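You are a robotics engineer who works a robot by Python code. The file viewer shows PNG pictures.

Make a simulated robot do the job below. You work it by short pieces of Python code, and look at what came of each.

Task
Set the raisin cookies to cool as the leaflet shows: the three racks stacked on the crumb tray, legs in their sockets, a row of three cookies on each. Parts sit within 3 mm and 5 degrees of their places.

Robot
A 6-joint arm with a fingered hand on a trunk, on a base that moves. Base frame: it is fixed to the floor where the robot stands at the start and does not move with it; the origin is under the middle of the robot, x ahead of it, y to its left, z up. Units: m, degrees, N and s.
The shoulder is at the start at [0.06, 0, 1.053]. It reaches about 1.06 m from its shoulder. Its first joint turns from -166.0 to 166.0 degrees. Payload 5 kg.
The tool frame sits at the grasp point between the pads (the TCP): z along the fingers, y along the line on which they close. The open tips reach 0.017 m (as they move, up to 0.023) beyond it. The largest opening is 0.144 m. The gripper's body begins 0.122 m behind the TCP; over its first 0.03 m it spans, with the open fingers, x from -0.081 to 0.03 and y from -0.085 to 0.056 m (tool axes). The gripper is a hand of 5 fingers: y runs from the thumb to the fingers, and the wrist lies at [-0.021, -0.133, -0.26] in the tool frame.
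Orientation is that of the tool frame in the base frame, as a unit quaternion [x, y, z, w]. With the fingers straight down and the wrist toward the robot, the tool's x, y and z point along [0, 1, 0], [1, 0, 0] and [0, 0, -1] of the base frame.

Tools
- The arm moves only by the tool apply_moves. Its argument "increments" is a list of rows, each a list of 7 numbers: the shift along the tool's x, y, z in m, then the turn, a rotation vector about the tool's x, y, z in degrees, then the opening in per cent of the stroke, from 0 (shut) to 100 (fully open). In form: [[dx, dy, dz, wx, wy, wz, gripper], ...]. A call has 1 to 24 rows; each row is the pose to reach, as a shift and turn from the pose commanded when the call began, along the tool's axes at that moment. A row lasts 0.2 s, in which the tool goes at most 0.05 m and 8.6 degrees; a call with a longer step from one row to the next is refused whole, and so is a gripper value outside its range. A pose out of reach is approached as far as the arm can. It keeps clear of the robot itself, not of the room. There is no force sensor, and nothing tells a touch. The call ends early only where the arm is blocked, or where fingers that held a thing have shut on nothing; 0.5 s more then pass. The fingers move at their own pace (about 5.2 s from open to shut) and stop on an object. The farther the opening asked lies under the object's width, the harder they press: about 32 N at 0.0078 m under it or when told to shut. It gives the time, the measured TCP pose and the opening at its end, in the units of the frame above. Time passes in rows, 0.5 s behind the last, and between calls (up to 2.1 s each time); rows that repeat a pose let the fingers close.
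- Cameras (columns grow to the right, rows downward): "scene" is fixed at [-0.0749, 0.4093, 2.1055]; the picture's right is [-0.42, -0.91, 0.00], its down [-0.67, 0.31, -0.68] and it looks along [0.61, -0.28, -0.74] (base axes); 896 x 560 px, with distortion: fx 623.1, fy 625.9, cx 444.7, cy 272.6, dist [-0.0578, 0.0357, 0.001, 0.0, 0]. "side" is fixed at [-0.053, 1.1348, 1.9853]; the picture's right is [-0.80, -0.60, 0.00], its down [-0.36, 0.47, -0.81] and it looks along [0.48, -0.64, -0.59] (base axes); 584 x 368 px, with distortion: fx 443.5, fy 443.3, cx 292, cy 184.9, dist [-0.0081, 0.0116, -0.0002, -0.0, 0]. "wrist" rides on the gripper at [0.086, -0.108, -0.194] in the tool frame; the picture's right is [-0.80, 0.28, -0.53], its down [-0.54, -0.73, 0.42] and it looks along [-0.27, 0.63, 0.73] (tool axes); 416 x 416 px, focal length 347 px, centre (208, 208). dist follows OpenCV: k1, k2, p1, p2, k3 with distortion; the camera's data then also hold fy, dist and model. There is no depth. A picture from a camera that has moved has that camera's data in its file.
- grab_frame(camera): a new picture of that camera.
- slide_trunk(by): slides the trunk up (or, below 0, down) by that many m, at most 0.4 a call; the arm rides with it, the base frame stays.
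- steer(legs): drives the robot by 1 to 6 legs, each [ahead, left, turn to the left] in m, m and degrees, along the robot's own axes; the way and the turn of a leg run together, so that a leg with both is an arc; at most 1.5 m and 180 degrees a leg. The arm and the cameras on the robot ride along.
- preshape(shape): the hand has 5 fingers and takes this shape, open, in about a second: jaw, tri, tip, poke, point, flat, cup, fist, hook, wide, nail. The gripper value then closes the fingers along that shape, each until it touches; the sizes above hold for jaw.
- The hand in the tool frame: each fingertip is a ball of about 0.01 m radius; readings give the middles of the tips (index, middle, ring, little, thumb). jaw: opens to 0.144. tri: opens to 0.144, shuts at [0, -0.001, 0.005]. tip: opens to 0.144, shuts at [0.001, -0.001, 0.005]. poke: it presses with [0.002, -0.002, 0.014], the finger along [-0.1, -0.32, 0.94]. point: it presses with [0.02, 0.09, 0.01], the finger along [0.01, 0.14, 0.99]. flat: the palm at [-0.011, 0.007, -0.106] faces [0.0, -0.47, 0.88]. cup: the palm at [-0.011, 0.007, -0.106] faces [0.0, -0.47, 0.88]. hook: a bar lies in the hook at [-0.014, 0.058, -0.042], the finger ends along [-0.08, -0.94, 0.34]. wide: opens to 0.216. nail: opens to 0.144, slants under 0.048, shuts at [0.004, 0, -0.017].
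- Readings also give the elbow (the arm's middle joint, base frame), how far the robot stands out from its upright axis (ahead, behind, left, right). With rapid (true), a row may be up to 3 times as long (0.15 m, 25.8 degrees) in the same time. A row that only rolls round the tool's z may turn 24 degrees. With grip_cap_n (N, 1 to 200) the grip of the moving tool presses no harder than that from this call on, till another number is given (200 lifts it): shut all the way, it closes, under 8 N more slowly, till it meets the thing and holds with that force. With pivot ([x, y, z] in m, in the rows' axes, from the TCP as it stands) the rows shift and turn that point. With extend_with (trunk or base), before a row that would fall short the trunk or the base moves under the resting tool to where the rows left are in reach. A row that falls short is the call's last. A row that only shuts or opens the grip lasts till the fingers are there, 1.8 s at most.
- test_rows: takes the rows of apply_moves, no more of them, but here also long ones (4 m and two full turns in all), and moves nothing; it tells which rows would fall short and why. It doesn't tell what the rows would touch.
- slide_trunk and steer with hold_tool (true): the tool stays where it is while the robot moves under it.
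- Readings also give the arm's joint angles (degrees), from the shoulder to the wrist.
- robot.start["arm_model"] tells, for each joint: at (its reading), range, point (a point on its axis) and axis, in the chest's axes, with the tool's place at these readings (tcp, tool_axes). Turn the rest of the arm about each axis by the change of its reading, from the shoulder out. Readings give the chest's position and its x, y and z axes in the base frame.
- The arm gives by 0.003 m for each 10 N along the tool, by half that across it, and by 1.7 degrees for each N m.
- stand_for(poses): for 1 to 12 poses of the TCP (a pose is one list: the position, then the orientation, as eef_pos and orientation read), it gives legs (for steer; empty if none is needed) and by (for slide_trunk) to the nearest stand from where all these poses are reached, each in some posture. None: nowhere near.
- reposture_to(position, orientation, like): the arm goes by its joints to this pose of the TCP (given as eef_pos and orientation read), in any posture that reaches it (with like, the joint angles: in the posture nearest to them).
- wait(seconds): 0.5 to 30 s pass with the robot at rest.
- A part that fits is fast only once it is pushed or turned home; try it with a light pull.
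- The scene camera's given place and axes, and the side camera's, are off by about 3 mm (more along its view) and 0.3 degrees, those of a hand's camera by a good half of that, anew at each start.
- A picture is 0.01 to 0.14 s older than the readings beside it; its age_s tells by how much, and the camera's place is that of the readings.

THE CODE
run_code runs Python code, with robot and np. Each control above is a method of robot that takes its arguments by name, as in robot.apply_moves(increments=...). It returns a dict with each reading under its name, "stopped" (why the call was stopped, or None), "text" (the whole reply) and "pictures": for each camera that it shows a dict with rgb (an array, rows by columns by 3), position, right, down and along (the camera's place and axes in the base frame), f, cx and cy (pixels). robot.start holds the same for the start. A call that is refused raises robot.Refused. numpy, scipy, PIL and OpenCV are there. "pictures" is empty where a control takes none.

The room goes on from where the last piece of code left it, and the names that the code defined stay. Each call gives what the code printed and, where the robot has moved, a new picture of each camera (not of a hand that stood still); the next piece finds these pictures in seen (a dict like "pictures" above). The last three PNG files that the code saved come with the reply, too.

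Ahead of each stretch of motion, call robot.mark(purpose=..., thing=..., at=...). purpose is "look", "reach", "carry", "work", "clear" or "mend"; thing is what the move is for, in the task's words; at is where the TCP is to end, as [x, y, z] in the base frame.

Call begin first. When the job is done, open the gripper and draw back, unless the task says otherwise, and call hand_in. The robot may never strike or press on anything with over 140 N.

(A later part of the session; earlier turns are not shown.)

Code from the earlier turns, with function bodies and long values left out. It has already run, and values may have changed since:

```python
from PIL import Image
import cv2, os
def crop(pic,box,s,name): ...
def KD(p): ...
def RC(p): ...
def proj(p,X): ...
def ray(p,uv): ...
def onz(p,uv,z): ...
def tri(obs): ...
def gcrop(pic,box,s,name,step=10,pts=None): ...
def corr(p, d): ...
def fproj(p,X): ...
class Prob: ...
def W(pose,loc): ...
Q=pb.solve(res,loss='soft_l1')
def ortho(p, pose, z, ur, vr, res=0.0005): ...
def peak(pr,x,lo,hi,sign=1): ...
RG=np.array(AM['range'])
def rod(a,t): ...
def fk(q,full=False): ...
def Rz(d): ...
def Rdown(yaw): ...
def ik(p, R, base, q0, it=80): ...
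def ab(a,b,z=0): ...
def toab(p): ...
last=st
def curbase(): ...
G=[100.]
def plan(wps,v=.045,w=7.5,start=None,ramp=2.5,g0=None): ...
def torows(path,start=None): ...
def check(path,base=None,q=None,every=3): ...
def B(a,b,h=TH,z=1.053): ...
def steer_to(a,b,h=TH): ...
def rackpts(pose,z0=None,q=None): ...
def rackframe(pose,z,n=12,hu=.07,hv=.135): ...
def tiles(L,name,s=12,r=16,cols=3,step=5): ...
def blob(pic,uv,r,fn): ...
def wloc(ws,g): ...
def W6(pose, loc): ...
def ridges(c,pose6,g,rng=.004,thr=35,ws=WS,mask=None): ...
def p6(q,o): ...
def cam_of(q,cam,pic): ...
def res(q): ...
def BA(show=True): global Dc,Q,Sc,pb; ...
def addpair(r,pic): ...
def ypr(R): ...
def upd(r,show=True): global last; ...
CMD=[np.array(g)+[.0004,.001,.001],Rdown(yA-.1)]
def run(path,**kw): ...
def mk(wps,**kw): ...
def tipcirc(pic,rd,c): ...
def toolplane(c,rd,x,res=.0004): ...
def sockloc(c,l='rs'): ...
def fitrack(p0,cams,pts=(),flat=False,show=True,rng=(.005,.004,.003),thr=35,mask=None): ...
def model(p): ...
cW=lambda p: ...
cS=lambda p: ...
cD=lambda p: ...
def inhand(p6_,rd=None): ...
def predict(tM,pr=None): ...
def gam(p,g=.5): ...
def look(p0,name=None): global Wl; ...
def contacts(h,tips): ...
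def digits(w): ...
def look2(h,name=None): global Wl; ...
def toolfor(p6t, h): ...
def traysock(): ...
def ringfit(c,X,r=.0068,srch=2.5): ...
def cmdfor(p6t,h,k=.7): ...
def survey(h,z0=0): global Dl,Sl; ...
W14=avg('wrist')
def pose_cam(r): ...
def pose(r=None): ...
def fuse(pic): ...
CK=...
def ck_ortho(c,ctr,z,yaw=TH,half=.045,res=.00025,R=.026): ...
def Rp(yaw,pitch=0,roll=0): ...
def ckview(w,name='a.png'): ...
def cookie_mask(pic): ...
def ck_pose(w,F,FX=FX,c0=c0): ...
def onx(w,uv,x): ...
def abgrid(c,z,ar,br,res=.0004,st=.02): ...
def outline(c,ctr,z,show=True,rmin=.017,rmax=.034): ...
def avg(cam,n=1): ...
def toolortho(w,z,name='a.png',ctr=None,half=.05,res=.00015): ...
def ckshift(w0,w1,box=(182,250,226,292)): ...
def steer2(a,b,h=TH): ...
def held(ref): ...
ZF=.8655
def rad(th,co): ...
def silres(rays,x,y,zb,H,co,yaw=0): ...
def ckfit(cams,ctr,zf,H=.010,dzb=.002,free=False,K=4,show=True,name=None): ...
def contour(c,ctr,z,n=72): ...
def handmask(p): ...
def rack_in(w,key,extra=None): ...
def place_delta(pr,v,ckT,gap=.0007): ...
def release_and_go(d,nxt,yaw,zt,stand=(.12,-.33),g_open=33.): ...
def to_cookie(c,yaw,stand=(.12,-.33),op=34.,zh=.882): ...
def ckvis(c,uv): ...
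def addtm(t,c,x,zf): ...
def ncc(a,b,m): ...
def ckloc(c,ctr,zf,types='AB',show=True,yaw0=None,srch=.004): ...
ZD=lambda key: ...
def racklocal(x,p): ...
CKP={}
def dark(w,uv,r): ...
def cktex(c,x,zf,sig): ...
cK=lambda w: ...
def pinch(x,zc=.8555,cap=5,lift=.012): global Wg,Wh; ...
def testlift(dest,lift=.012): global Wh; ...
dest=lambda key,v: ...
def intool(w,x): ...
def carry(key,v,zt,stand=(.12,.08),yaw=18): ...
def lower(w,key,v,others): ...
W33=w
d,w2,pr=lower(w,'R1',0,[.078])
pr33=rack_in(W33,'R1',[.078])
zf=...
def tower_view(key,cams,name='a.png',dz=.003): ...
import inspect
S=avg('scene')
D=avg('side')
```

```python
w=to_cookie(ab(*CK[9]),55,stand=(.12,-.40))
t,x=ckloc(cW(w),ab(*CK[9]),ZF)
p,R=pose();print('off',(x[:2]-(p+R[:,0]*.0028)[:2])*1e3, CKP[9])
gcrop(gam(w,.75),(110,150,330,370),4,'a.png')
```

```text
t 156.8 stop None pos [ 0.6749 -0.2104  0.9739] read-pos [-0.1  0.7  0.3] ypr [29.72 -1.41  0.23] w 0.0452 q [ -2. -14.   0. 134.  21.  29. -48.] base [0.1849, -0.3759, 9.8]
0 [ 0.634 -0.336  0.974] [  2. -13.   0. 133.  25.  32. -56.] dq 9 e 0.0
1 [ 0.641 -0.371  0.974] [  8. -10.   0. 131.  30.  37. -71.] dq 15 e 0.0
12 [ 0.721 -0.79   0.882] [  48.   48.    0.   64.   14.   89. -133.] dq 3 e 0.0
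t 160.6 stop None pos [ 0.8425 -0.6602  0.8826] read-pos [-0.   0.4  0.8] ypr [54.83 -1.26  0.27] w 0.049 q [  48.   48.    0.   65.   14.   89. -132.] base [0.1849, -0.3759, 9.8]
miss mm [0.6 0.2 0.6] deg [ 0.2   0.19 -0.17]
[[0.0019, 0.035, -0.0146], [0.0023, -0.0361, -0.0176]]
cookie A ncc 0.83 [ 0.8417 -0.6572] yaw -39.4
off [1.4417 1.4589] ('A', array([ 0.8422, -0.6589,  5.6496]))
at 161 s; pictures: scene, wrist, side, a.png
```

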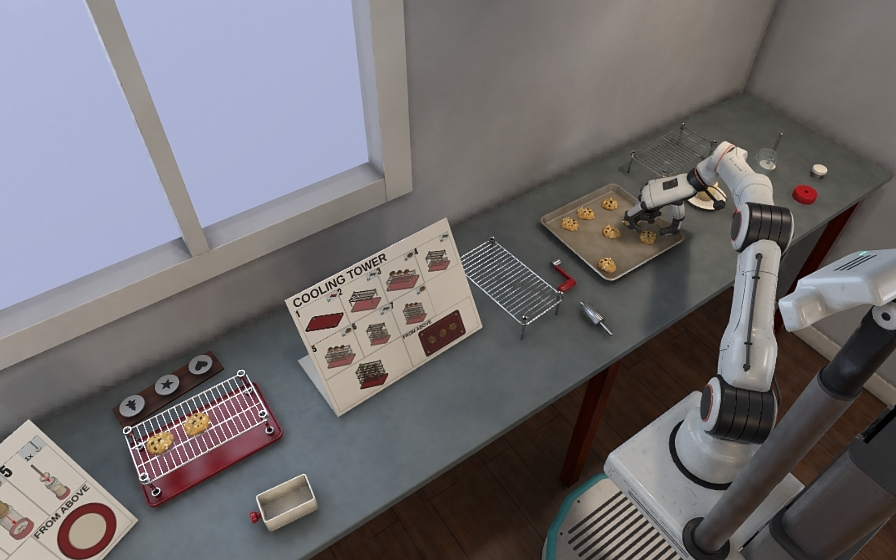

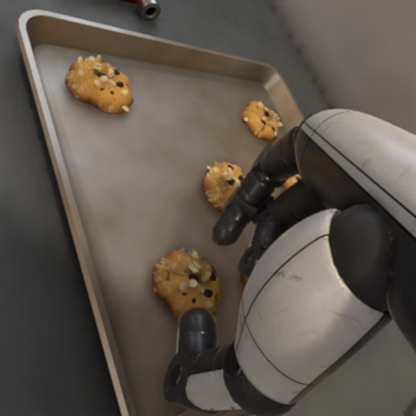

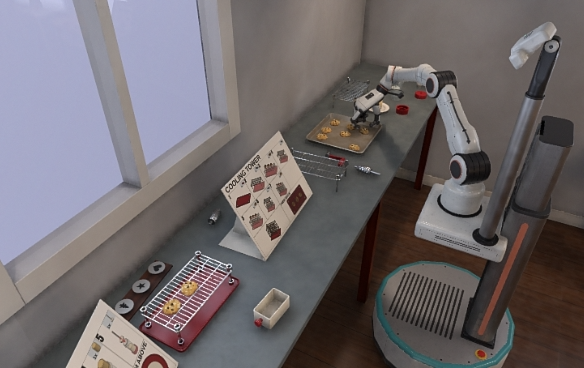

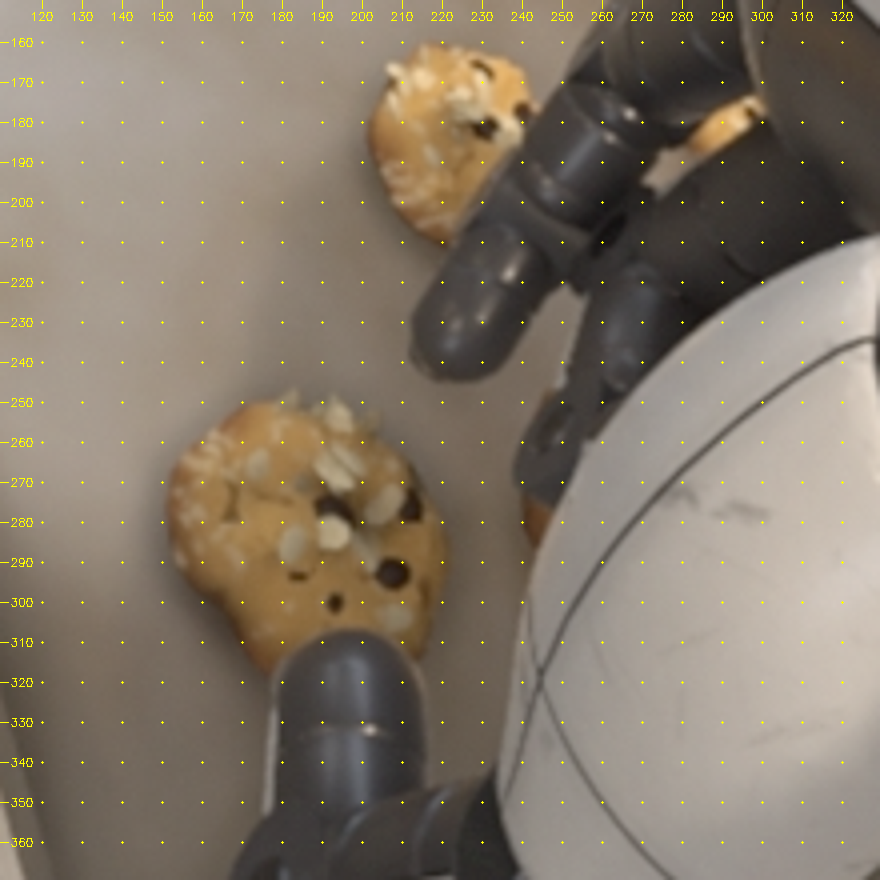

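```python
p,R=pose();print((p+np.array(last['fingertips'])@R.T).round(4))
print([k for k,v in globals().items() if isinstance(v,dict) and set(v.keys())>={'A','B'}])
xx=ckfit([cW(w),cS(S),cD(D)],x,ZF,name='a.png')
for a in range(20,100,10):
    th=np.radians([a,a+180]);print(a,(rad(th,xx[4:])*1e3).round(1),(rad(th,xx[4:]).sum()*1e3).round(1))
```

```text
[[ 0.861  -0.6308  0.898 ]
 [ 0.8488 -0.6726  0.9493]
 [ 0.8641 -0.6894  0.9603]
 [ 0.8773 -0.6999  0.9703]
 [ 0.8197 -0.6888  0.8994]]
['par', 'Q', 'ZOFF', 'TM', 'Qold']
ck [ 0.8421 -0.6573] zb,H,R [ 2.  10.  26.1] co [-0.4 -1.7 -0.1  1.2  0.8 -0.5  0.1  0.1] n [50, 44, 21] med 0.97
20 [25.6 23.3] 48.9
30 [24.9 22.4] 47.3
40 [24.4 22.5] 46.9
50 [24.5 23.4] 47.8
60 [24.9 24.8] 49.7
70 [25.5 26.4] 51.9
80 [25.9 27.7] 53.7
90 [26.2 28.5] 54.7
at 161 s; pictures: a.png
```

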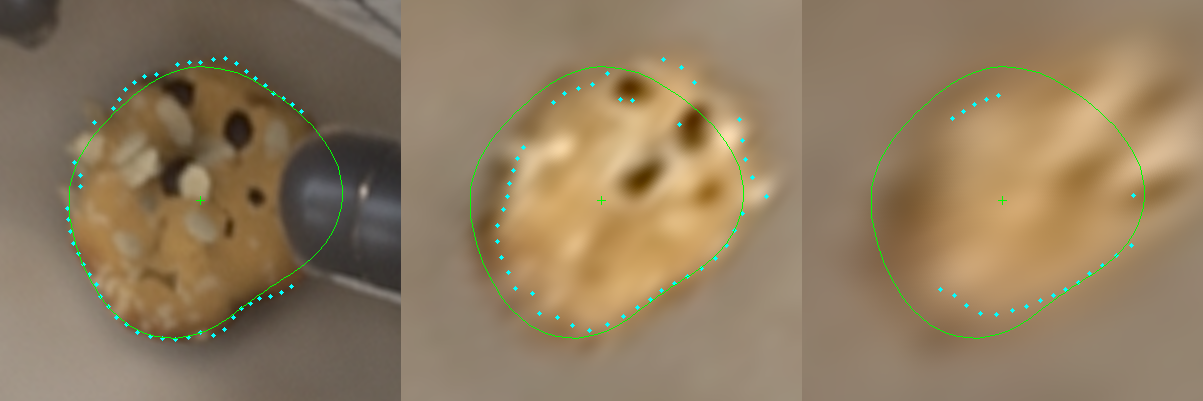

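```python
def pinch(x,zc=.8555,cap=5,yaw=None,g_close=18.):
    global Wg,Wh
    p,R=pose();Rn=CMD[1] if yaw is None else Rp(yaw,-1.2)
    g=CMD[0]+np.r_[np.array(x[:2])-(p+Rn[:,0]*.0028)[:2],0];g[2]=zc;g[:2]+=.5*((p-CMD[0])[:2]-[.0011,.0013])
    path=mk([(g+[0,0,.014],Rn,None),(g,None,None)],v=.010)+[(g,Rn,G[0])]+[(g,Rn,g_close)]*3
    run(path,grip_cap_n=cap);p,R=pose();print('tips z',(p+np.array(last['fingertips'])[[0,4]]@R.T)[:,2],last['fingertips'][::4])
    Wg=avg('wrist')
pinch(x,yaw=49)
tg,xg=ckloc(cW(Wg),x,ZF,t,yaw0=x[2]);ckT=intool(Wg,xg)
gcrop(gam(Wg,.75),(110,150,330,416),4,'a.png');
```

```text
t 163.1 stop None pos [ 0.8446 -0.6601  0.8584] read-pos [0.5 0.7 0.5] ypr [49.06 -1.39  0.02] w 0.0404 q [  48.   47.    0.   70.   19.   80. -128.] base [0.185, -0.3759, 9.8]
miss mm [ 1.6 -0.3  2.9] deg [ 0.16 -0.11  0.06]
tips z [0.8754 0.8747] [[0.0023, 0.0297, -0.0162], [0.0023, -0.0321, -0.017]]
cookie A ncc 0.83 [ 0.843  -0.6577] yaw -40.4
in tool [ 2.7  0.9 -6.7]
at 163 s; pictures: scene, wrist, side, a.png
```

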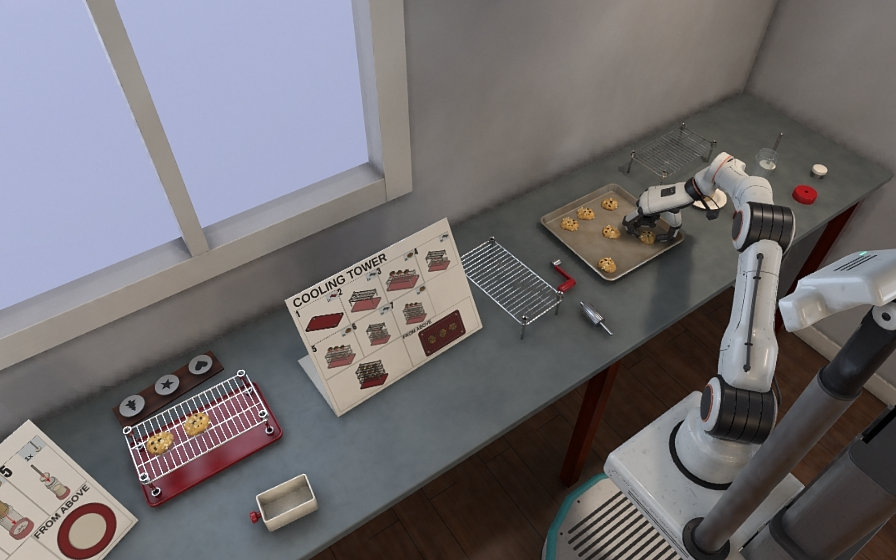

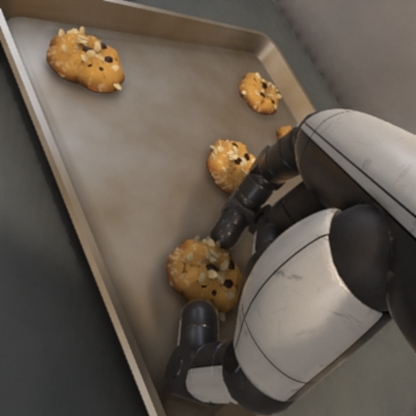

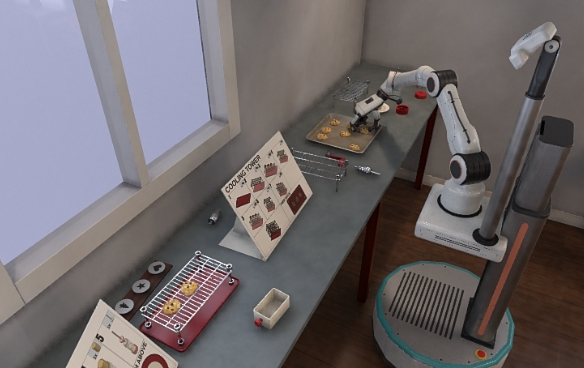

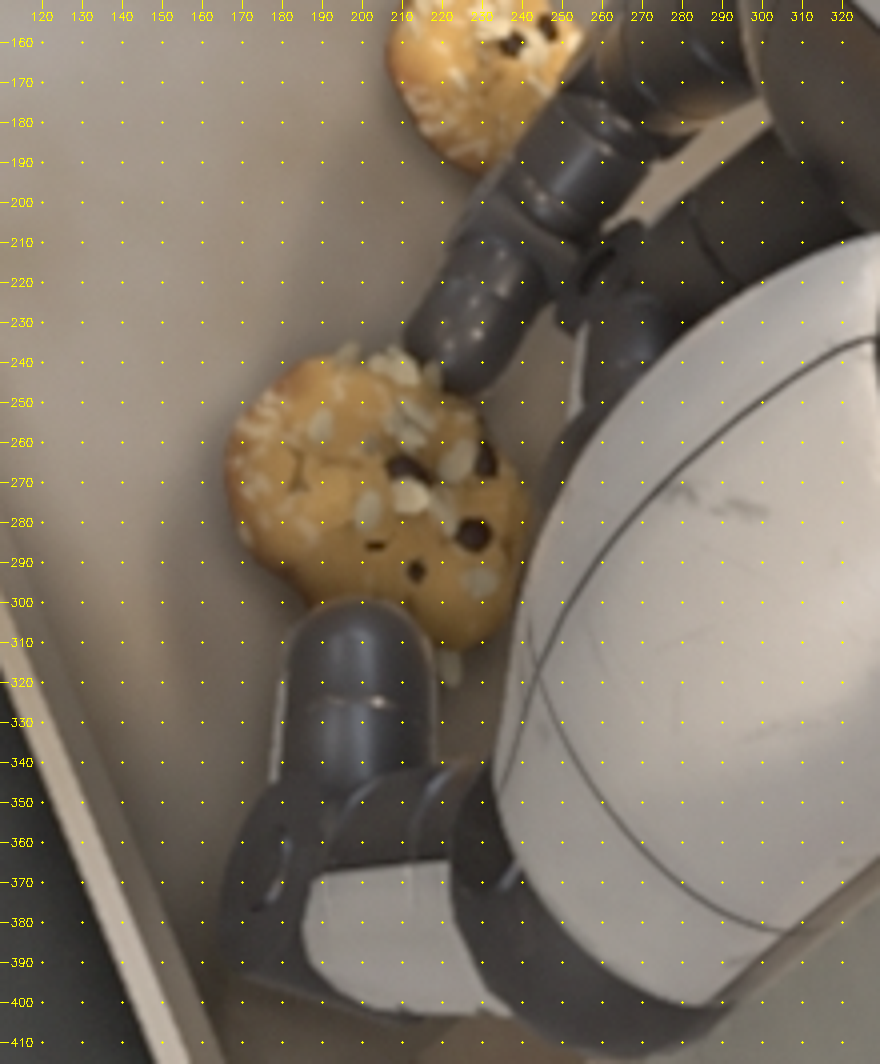

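```python
dd=testlift(dest('R1',-.078));print(dd)
```

```text
t 164.4 stop None pos [ 0.8435 -0.6589  0.8686] read-pos [ 0.3  0.5 -0.2] ypr [49.09 -1.33 -0.03] w 0.04 q [  48.   46.    0.   70.   19.   81. -128.] base [0.1849, -0.3759, 9.8]
miss mm [0.5 0.8 1.1] deg [ 0.08 -0.11  0.08]
shift px [-0.84  0.3 ] rot -0.2 cc 0.97
[-0.8362  0.2968]
at 164 s; pictures: scene, wrist, side, a.png
```

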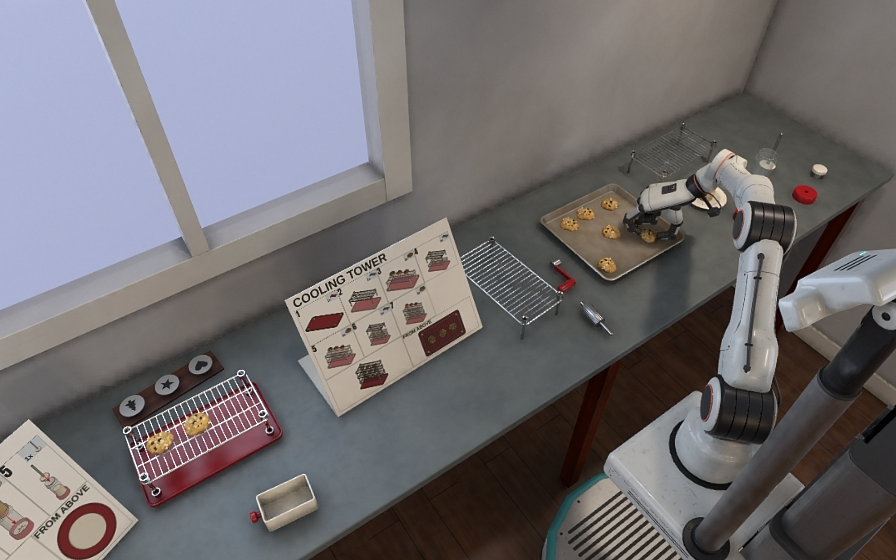

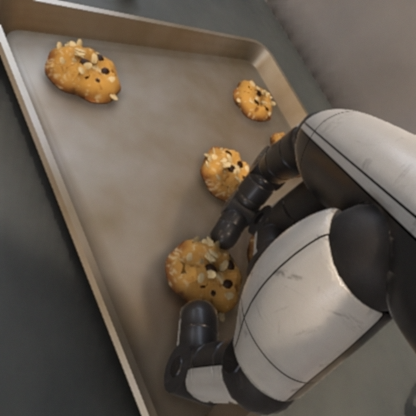

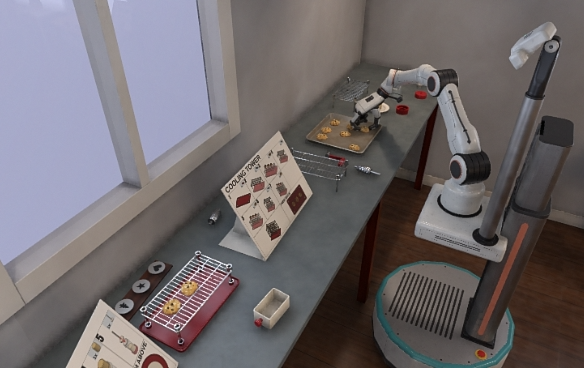

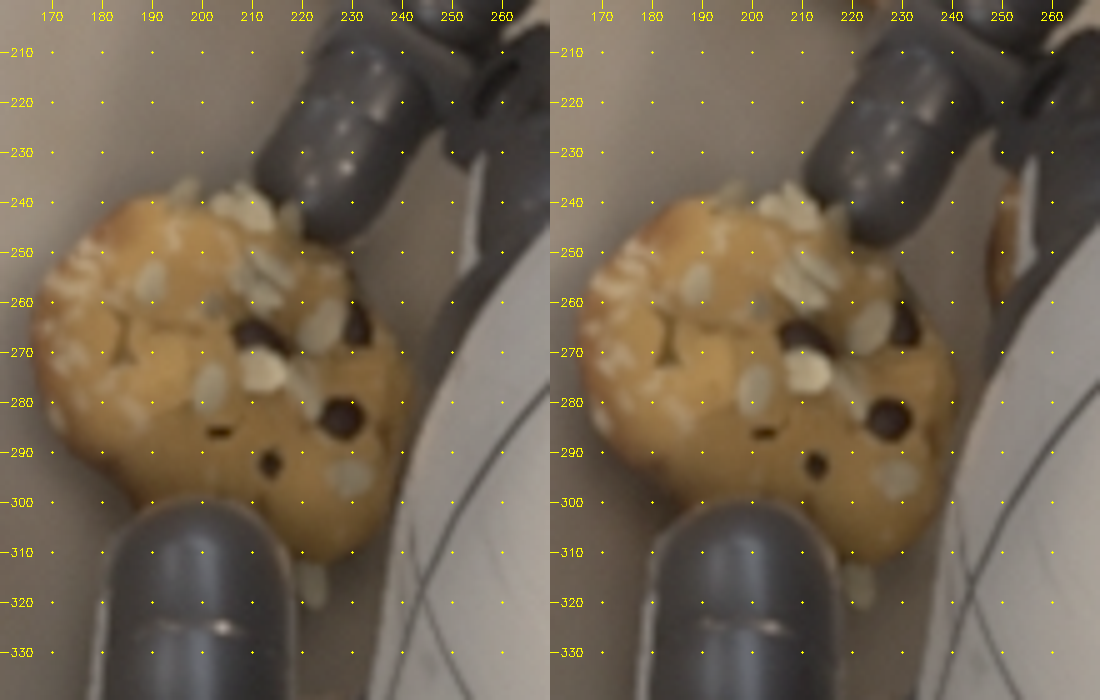

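```python
ckT=ckT+[.0004,0,0]
w=carry('R1',-.078,.975)
pr=rack_in(w,'R1',[.078,0]);print(pr)
```

```text
0 [ 0.723 -0.79   0.881] [  48.   45.    0.   70.   18.   82. -127.] dq 1 e 0.0
11 [ 0.65  -0.392  0.973] [  9. -10.   0. 131.  27.  33. -61.] dq 15 e 0.0
12 [ 0.643 -0.352  0.974] [  1. -13.   0. 133.  16.  28. -41.] dq 21 e 0.0
13 [ 0.637 -0.317  0.975] [ -6. -14.   0. 134.   2.  25. -18.] dq 22 e 0.0
14 [ 0.632 -0.294  0.975] [-11. -14.   0. 134.  -9.  25.  -2.] dq 16 e 0.0
15 [ 0.63  -0.282  0.975] [-14. -14.   0. 134. -15.  25.   6.] dq 8 e 0.0
t 168.6 stop None pos [ 0.6694 -0.1742  0.9747] read-pos [-0.2  0.2 -0.2] ypr [18.26 -1.27  0.31] w 0.04 q [-13. -14.   0. 134. -13.  25.   3.] base [0.1849, -0.3759, 9.8]
miss mm [ 1.2 -0.1 -0.3] deg [0.32 0.03 0.27]
shift px [-0.23 -0.19] rot 0.4 cc 0.956
t 171.3 stop None pos [0.5915 0.2947 0.9747] read-pos [-0.5  0.9  0.5] ypr [17.57 -1.21 -0.47] w 0.04 q [-14. -14.   0. 134. -16.  25.   6.] base [0.1045, 0.0993, 9.5]
shift px [-0.12 -0.25] rot 0.7 cc 0.941
0 [0.634 0.207 0.975] [-16. -13.   0. 133. -20.  26.  12.] dq 5 e 0.0
9 [0.82  0.4   0.947] [-29.  27.   0.  90. -35.  34.  30.] dq 2 e 0.0
t 173.8 stop None pos [0.7425 0.5292 0.9464] read-pos [-0.2 -0.3 -0.2] ypr [18.22 -0.91 -0.1 ] w 0.04 q [-29.  26.   0.  90. -34.  35.  30.] base [0.1075, 0.0927, 9.3]
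miss mm [-0.1 -0.6 -0.2] deg [-0.19  0.24  0.21]
shift px [0.87 0.12] rot -1.2 cc 0.945
pose [0.73   0.6112 0.8714] deg [9.25 0.01 0.  ] n [65] med 0.09 pts [] sd [0.0002 0.0001 0.0007 0.0002 0.001  0.001 ]
[0.73   0.6112 0.1614 0.8714 0.0001 0.    ]
at 174 s; pictures: scene, wrist, side
```

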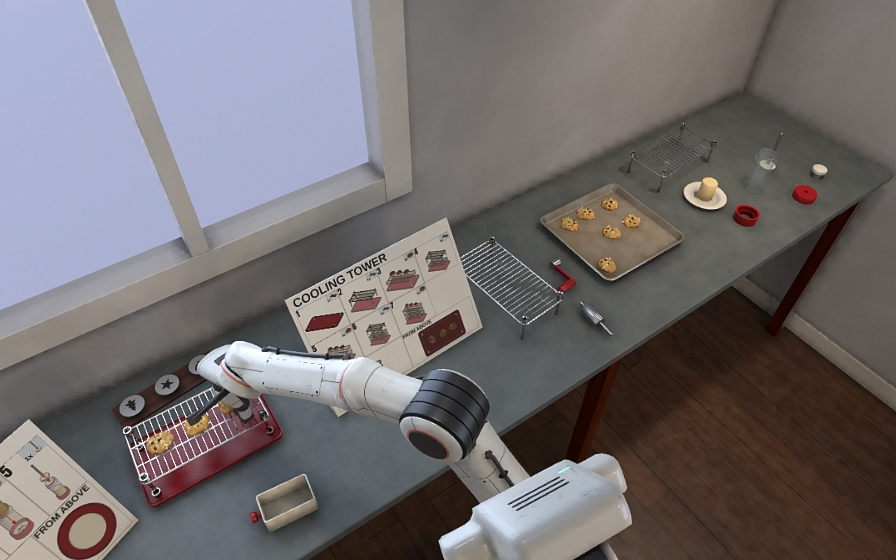

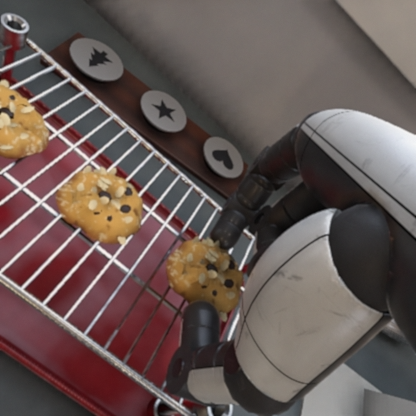

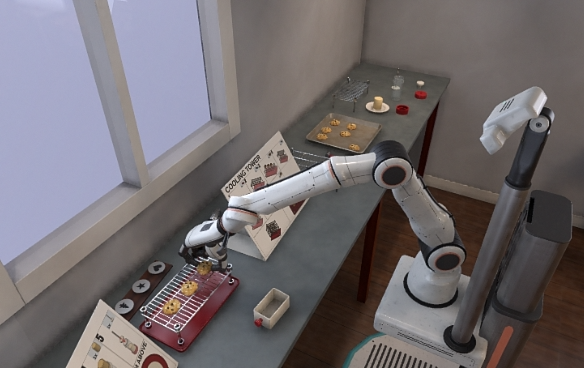

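```python
ckT=ckT-[.0004,0,0]
def place_delta(pr,v,ckT,gap=.0007,ub=-.0007):
    p,R=pose();now=p+R@ckT;want=W6(pr,[ub,v,Q['g'][2]+gap])[0];d=want-now;print('delta mm',(d*1e3).round(1),'miss',((p-CMD[0])*1e3).round(1));return d
d,w2,pr=lower(w,'R1',-.078,[.078,0])
p,R=pose();zb=(p+R@ckT)[2]
tt,xx=ckloc(cW(w2),p+R@ckT,zb,t);print('direct',racklocal(xx,pr))
```

```text
pose [0.73   0.6112 0.8714] deg [9.25 0.01 0.  ] n [65] med 0.09 pts [] sd [0.0002 0.0001 0.0007 0.0002 0.001  0.001 ]
cookie A ncc 0.81 [0.7315 0.6108] yaw -60.1
   placed cookie at [ 1.4 -0.7]
delta mm [ -0.5   2.1 -14.4] miss [-0.1 -0.6 -0.2]
t 175.0 stop None pos [0.7421 0.5302 0.9316] read-pos [ 0.1  0.1 -0.1] ypr [18.2  -1.07 -0.13] w 0.0397 q [-29.  28.   0.  90. -35.  33.  32.] base [0.1075, 0.0928, 9.3]
miss mm [ 0.3 -0.9  0.2] deg [-0.17  0.09  0.19]
shift px [0.83 0.17] rot -0.1 cc 0.949
pose [0.7294 0.6105 0.8711] deg [9.23 0.01 0.  ] n [67] med 0.11 pts [] sd [0.0002 0.0001 0.0007 0.0001 0.001  0.001 ]
delta mm [-0.7  0.3  0.1] miss [ 0.3 -0.9  0.2]
cookie A ncc 0.8 [0.742  0.5328] yaw -71.2
direct [ -0.1 -78.7]
at 175 s; pictures: scene, wrist, side
```

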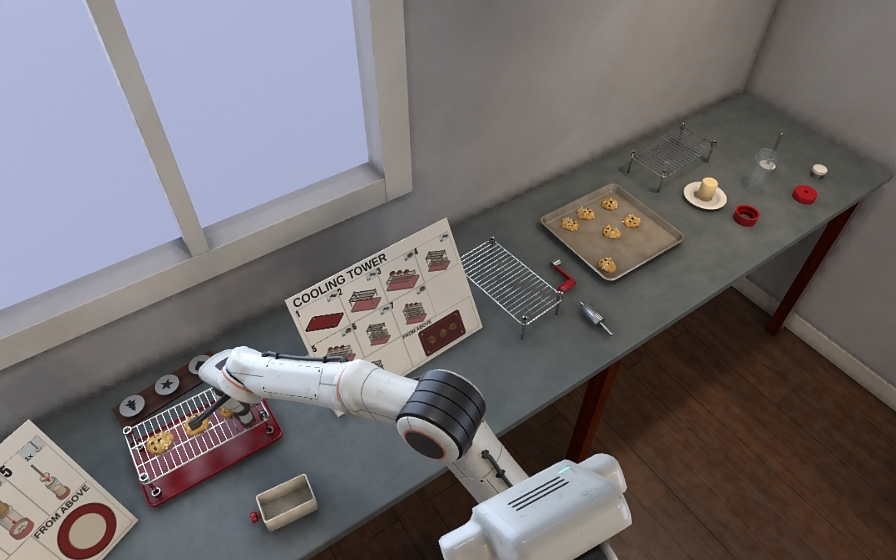

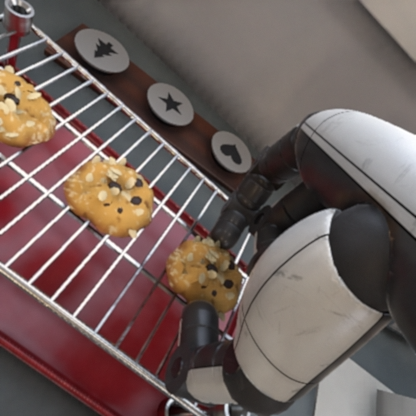

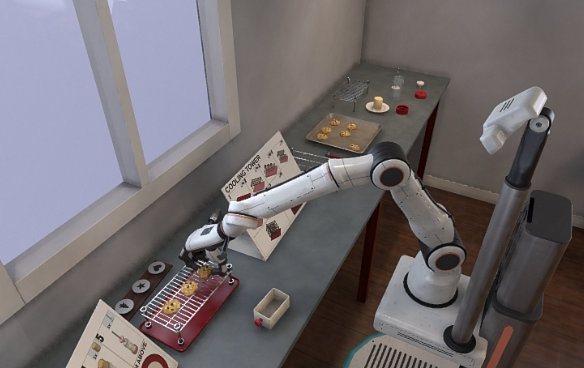

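```python
release_and_go(d+[0,0,-.0003],'B',100,1.0)
S=avg('scene');D=avg('side')
for v in (.078,0,-.078):
    t,x=ckloc(cS(S),dest('R1',v),ZD('R1'));print(v,racklocal(x,Q['R1']))
tower_view('R1',[cS(S),cD(D)])
```

```text
t 179.4 stop None pos [0.5954 0.2583 0.9988] read-pos [-0.4  0.4 -0.4] ypr [29.99 -1.4   0.02] w 0.0452 q [ -2. -16.   0. 132.  16.  33. -45.] base [0.1075, 0.0927, 9.3]
miss mm [ 0.  -0.9 -1.2] deg [ 0.11 -0.16 -0.01]
cookie B ncc 0.89 [0.7198 0.6892] yaw -78.7
0.078 [ 1.7 79. ]
cookie A ncc 0.8 [0.7323 0.6105] yaw -59.4
0 [ 1.5 -0.7]
cookie A ncc 0.8 [0.7419 0.5337] yaw -71.2
-0.078 [ -1.2 -77.9]
at 179 s; pictures: scene, wrist, side, a.png
```

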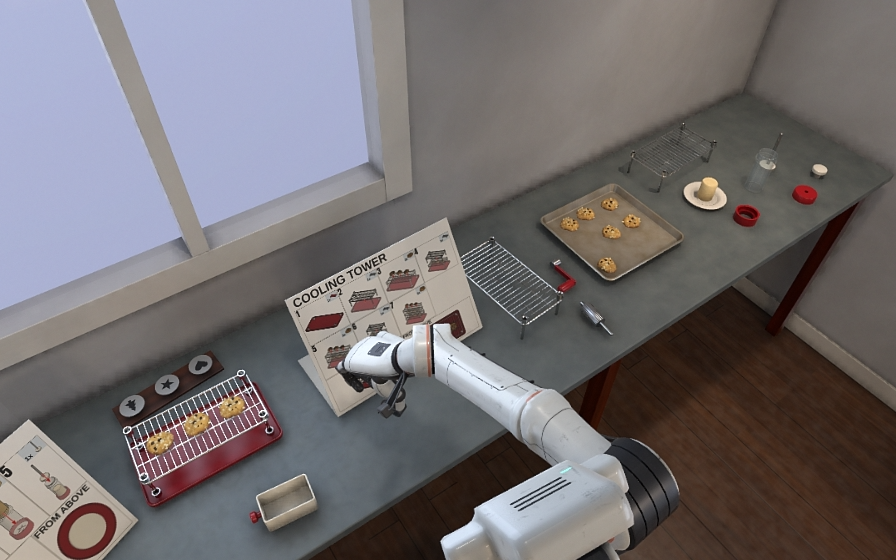

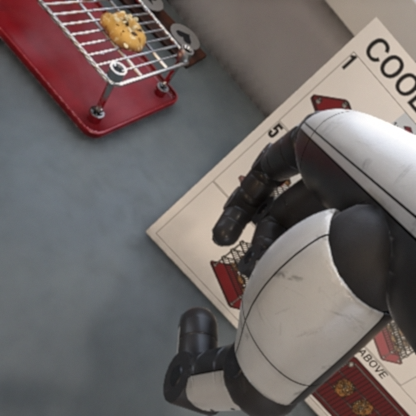

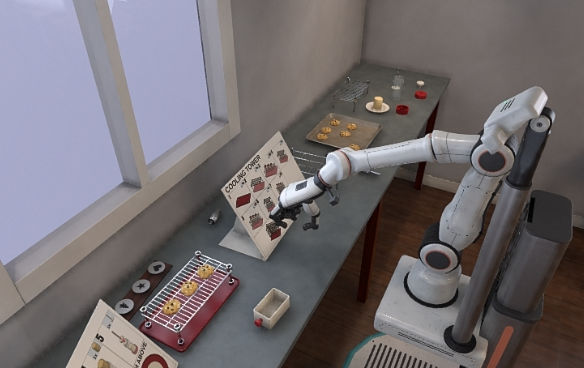

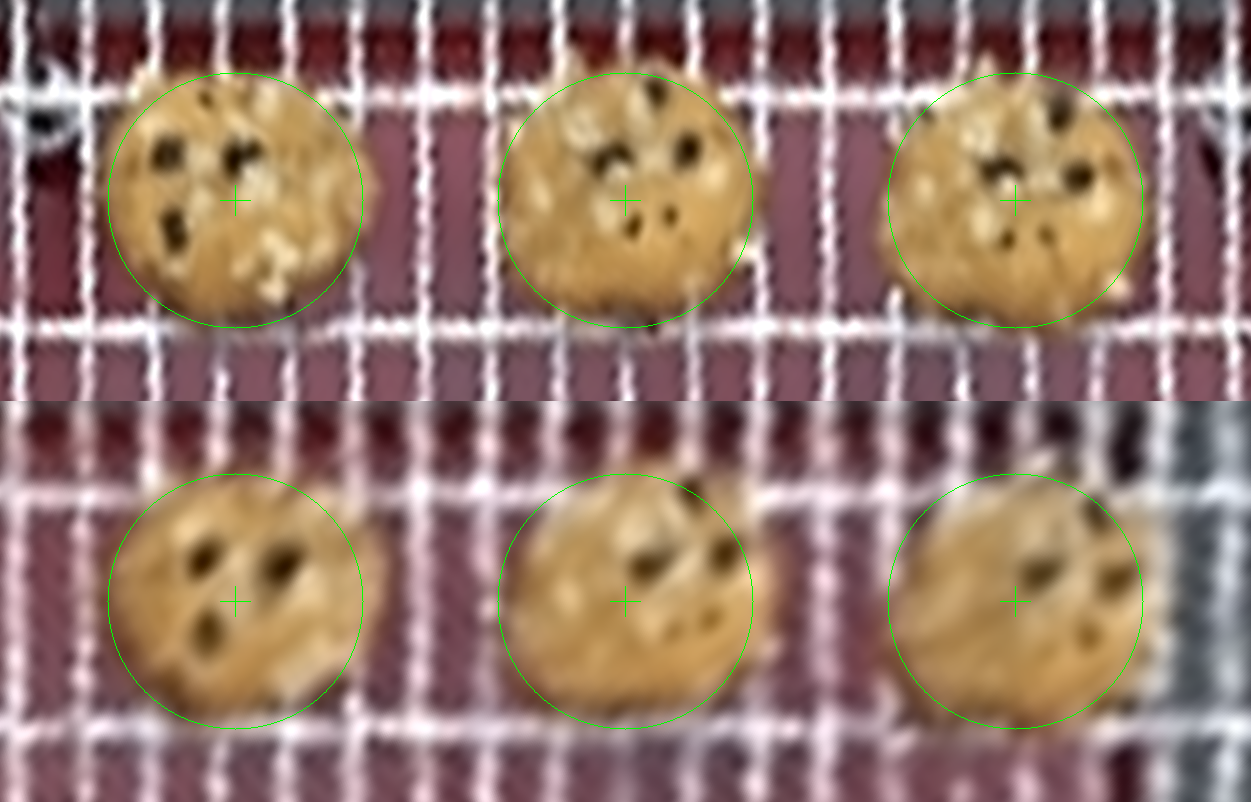

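```python
import types
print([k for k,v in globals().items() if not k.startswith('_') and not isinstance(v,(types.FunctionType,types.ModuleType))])
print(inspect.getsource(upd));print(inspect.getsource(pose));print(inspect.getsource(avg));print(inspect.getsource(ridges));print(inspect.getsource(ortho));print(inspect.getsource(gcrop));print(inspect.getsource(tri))
print(Q);print(RG)
print(last['text'])
for k,v in list(globals().items()):
    if isinstance(v,dict) and 'rd' in v and 'rgb' in v: print(k,v['rgb'].shape,v['rd'].get('time'),toab(v['rd']['eef_pos']).round(3),v['rd']['fingertips'][::4])
```

```text
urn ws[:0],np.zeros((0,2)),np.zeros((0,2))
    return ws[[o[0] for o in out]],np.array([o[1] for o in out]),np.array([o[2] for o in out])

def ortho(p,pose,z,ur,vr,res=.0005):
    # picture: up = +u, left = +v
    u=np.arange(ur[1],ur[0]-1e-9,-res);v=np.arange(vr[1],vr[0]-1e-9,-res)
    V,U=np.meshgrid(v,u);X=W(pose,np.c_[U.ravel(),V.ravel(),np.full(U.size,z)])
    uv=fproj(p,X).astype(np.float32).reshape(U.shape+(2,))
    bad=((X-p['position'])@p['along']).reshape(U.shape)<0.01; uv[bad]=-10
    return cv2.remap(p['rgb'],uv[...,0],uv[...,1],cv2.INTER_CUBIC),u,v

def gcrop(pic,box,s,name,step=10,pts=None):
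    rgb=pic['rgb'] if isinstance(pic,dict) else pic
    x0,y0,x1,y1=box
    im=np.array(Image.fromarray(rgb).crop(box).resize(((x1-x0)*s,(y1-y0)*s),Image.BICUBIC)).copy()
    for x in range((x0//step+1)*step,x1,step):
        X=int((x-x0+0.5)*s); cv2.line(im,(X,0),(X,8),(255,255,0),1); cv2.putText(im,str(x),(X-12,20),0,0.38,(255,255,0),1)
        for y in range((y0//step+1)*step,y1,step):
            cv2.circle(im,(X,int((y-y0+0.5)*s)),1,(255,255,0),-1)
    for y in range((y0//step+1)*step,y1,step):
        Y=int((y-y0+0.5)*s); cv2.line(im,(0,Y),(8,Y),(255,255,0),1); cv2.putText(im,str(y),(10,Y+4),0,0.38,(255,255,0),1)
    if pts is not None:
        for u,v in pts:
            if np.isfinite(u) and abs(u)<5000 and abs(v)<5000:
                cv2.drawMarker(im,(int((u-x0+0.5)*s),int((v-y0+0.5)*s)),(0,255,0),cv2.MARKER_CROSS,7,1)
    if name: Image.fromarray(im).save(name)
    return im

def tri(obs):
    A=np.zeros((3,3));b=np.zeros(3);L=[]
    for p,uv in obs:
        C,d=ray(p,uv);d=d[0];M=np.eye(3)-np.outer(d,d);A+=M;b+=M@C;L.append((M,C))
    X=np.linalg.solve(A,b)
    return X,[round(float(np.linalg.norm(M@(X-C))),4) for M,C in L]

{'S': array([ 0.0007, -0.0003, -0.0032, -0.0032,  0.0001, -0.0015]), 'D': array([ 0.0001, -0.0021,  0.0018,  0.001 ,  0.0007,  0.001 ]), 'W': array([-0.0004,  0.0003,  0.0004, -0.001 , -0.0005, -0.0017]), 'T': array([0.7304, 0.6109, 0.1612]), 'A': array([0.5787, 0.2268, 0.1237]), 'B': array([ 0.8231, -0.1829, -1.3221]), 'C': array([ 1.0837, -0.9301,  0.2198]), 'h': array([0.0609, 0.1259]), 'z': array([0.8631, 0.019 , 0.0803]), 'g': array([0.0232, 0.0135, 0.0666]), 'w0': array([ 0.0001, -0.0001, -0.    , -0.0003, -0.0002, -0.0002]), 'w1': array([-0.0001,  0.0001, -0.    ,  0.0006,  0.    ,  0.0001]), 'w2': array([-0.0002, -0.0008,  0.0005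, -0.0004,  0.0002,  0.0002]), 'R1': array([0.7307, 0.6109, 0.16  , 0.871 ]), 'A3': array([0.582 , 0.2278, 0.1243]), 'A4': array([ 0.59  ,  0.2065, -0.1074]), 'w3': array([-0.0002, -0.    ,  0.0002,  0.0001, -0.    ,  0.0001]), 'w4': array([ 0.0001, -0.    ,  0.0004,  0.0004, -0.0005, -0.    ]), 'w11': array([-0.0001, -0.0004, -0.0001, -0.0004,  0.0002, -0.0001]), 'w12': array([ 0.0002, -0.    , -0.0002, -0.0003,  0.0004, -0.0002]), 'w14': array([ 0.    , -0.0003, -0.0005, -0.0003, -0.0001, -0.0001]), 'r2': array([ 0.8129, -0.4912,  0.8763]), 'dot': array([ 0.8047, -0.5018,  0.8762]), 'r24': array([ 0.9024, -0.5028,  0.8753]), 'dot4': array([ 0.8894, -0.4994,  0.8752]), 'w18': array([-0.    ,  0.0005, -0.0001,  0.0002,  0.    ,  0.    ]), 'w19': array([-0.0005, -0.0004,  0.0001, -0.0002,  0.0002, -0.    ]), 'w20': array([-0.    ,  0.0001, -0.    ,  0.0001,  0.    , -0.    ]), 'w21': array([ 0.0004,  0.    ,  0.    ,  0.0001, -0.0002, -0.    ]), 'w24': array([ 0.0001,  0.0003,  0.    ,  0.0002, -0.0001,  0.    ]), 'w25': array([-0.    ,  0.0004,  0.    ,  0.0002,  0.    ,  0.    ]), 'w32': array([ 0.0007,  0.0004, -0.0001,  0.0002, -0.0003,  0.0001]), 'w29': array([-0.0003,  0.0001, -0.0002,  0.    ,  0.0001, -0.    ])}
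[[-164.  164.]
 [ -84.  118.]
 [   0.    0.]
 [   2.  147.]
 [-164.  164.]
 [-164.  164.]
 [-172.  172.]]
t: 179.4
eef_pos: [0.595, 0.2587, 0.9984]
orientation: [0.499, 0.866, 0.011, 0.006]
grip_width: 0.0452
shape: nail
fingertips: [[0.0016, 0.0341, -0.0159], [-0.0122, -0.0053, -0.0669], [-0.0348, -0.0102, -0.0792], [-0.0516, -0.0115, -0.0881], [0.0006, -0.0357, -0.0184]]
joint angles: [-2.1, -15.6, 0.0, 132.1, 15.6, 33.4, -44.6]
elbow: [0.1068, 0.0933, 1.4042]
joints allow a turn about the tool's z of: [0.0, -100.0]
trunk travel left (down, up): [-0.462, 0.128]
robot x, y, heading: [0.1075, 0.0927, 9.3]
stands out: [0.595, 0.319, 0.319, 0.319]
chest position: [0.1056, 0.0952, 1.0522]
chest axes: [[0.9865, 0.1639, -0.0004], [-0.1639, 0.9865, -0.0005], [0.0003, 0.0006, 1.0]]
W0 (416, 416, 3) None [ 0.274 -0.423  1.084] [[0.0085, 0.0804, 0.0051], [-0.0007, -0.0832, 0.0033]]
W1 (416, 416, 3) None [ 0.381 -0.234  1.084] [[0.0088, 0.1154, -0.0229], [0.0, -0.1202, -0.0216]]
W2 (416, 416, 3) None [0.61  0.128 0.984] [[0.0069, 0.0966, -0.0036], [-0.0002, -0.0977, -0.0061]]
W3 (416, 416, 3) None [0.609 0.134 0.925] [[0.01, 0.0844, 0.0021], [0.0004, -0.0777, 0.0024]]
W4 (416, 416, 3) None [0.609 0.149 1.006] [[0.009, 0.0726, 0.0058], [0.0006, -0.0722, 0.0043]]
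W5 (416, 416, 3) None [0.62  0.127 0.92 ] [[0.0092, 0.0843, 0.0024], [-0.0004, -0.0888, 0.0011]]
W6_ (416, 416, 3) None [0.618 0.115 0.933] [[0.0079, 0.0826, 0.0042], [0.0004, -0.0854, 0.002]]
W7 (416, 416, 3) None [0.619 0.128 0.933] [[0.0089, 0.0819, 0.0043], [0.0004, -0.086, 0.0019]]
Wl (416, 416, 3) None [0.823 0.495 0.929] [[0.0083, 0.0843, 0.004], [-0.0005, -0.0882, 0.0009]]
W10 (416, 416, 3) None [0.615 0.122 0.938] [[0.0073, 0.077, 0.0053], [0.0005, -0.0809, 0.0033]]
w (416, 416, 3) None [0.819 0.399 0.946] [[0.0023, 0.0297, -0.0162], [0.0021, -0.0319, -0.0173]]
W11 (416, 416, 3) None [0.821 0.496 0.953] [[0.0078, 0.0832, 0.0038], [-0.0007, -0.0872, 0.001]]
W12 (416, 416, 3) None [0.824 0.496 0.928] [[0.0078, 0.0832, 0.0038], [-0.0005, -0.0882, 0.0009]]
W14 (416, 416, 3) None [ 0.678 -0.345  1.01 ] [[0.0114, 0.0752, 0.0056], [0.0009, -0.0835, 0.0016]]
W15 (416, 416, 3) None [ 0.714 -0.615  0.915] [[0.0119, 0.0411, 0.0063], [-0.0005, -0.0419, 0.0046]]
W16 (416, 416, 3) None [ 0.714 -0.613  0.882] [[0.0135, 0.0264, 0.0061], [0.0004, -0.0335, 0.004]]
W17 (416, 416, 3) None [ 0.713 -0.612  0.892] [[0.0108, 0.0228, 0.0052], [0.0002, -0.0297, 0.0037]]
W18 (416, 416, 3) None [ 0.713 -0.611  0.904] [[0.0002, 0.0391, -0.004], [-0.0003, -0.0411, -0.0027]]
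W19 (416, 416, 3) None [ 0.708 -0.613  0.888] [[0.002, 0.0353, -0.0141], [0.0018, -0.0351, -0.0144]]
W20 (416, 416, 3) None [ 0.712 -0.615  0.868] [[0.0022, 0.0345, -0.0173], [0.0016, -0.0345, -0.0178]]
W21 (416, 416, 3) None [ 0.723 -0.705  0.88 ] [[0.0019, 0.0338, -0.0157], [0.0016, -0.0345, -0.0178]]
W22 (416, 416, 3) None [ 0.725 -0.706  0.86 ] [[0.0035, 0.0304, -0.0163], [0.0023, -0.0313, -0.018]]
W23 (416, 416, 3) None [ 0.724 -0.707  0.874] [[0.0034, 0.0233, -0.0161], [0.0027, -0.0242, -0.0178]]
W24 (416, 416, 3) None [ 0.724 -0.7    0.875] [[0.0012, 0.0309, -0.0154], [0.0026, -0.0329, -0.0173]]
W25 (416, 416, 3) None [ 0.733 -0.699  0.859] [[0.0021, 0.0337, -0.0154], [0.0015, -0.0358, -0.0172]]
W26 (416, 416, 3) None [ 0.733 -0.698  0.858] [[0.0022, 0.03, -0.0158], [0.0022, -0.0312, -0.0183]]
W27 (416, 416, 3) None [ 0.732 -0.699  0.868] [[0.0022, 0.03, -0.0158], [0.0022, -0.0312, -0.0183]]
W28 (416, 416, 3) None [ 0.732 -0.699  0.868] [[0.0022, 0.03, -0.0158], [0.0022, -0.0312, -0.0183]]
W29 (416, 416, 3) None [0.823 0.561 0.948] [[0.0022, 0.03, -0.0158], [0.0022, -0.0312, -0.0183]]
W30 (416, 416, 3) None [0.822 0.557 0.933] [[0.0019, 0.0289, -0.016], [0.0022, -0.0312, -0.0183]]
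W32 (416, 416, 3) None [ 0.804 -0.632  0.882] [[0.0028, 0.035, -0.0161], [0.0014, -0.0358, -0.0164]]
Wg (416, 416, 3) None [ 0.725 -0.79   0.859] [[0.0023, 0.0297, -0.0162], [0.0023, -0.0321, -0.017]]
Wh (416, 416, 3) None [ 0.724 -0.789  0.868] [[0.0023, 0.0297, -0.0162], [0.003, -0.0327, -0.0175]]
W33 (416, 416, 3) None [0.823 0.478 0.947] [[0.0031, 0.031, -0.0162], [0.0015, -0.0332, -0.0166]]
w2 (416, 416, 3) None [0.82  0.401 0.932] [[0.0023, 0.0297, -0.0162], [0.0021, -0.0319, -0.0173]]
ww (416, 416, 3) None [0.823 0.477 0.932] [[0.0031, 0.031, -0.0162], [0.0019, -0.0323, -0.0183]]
at 179 s; pictures: none, as the robot has not moved
```

```python
pB=p6(Q,'B');pB[2]+=np.pi
gcrop(S,(420,200,620,360),6,'a.png',pts=fproj(cS(S),model(pB)))
gcrop(D,(255,115,385,215),9,'b.png',pts=fproj(cD(D),model(pB)))
gcrop(W14,(0,0,416,416),2,'c.png',step=20,pts=fproj(cW(W14),model(pB)))
for k in ['W1','W2','W5','W7','W11']: print(k,globals()[k]['rd']['fingertips'],globals()[k]['rd']['grip_width'])
print([toab(v).round(3) for v in W6(pB,[[.07,.135,.065],[.07,-.135,.065],[-.07,.135,.065],[-.07,-.135,.065]])])
```

```text
W1 [[0.0088, 0.1154, -0.0229], [-0.0164, 0.1186, -0.0239], [-0.0392, 0.1191, -0.0275], [-0.0648, 0.1109, -0.0549], [0.0, -0.1202, -0.0216]] 0.2145
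W2 [[0.0069, 0.0966, -0.0036], [-0.0162, 0.0958, -0.0042], [-0.0396, 0.0971, -0.0092], [-0.0603, 0.0937, -0.0365], [-0.0002, -0.0977, -0.0061]] 0.1733
W5 [[0.0092, 0.0843, 0.0024], [-0.0169, 0.0789, 0.0057], [-0.0384, 0.0786, -0.0002], [-0.0605, 0.075, -0.0236], [-0.0004, -0.0888, 0.0011]] 0.1429
W7 [[0.0089, 0.0819, 0.0043], [-0.016, 0.0778, 0.0062], [-0.0389, 0.0778, 0.0003], [-0.0605, 0.075, -0.0236], [0.0004, -0.086, 0.0019]] 0.1418
W11 [[0.0078, 0.0832, 0.0038], [-0.0163, 0.0785, 0.006], [-0.0394, 0.0804, 0.0012], [-0.0598, 0.0711, -0.0224], [-0.0007, -0.0872, 0.001]] 0.1424
[array([ 0.641, -0.258,  0.928]), array([ 0.91 , -0.235,  0.928]), array([ 0.653, -0.397,  0.928]), array([ 0.922, -0.375,  0.928])]
at 179 s; pictures: a.png, b.png, c.png
```

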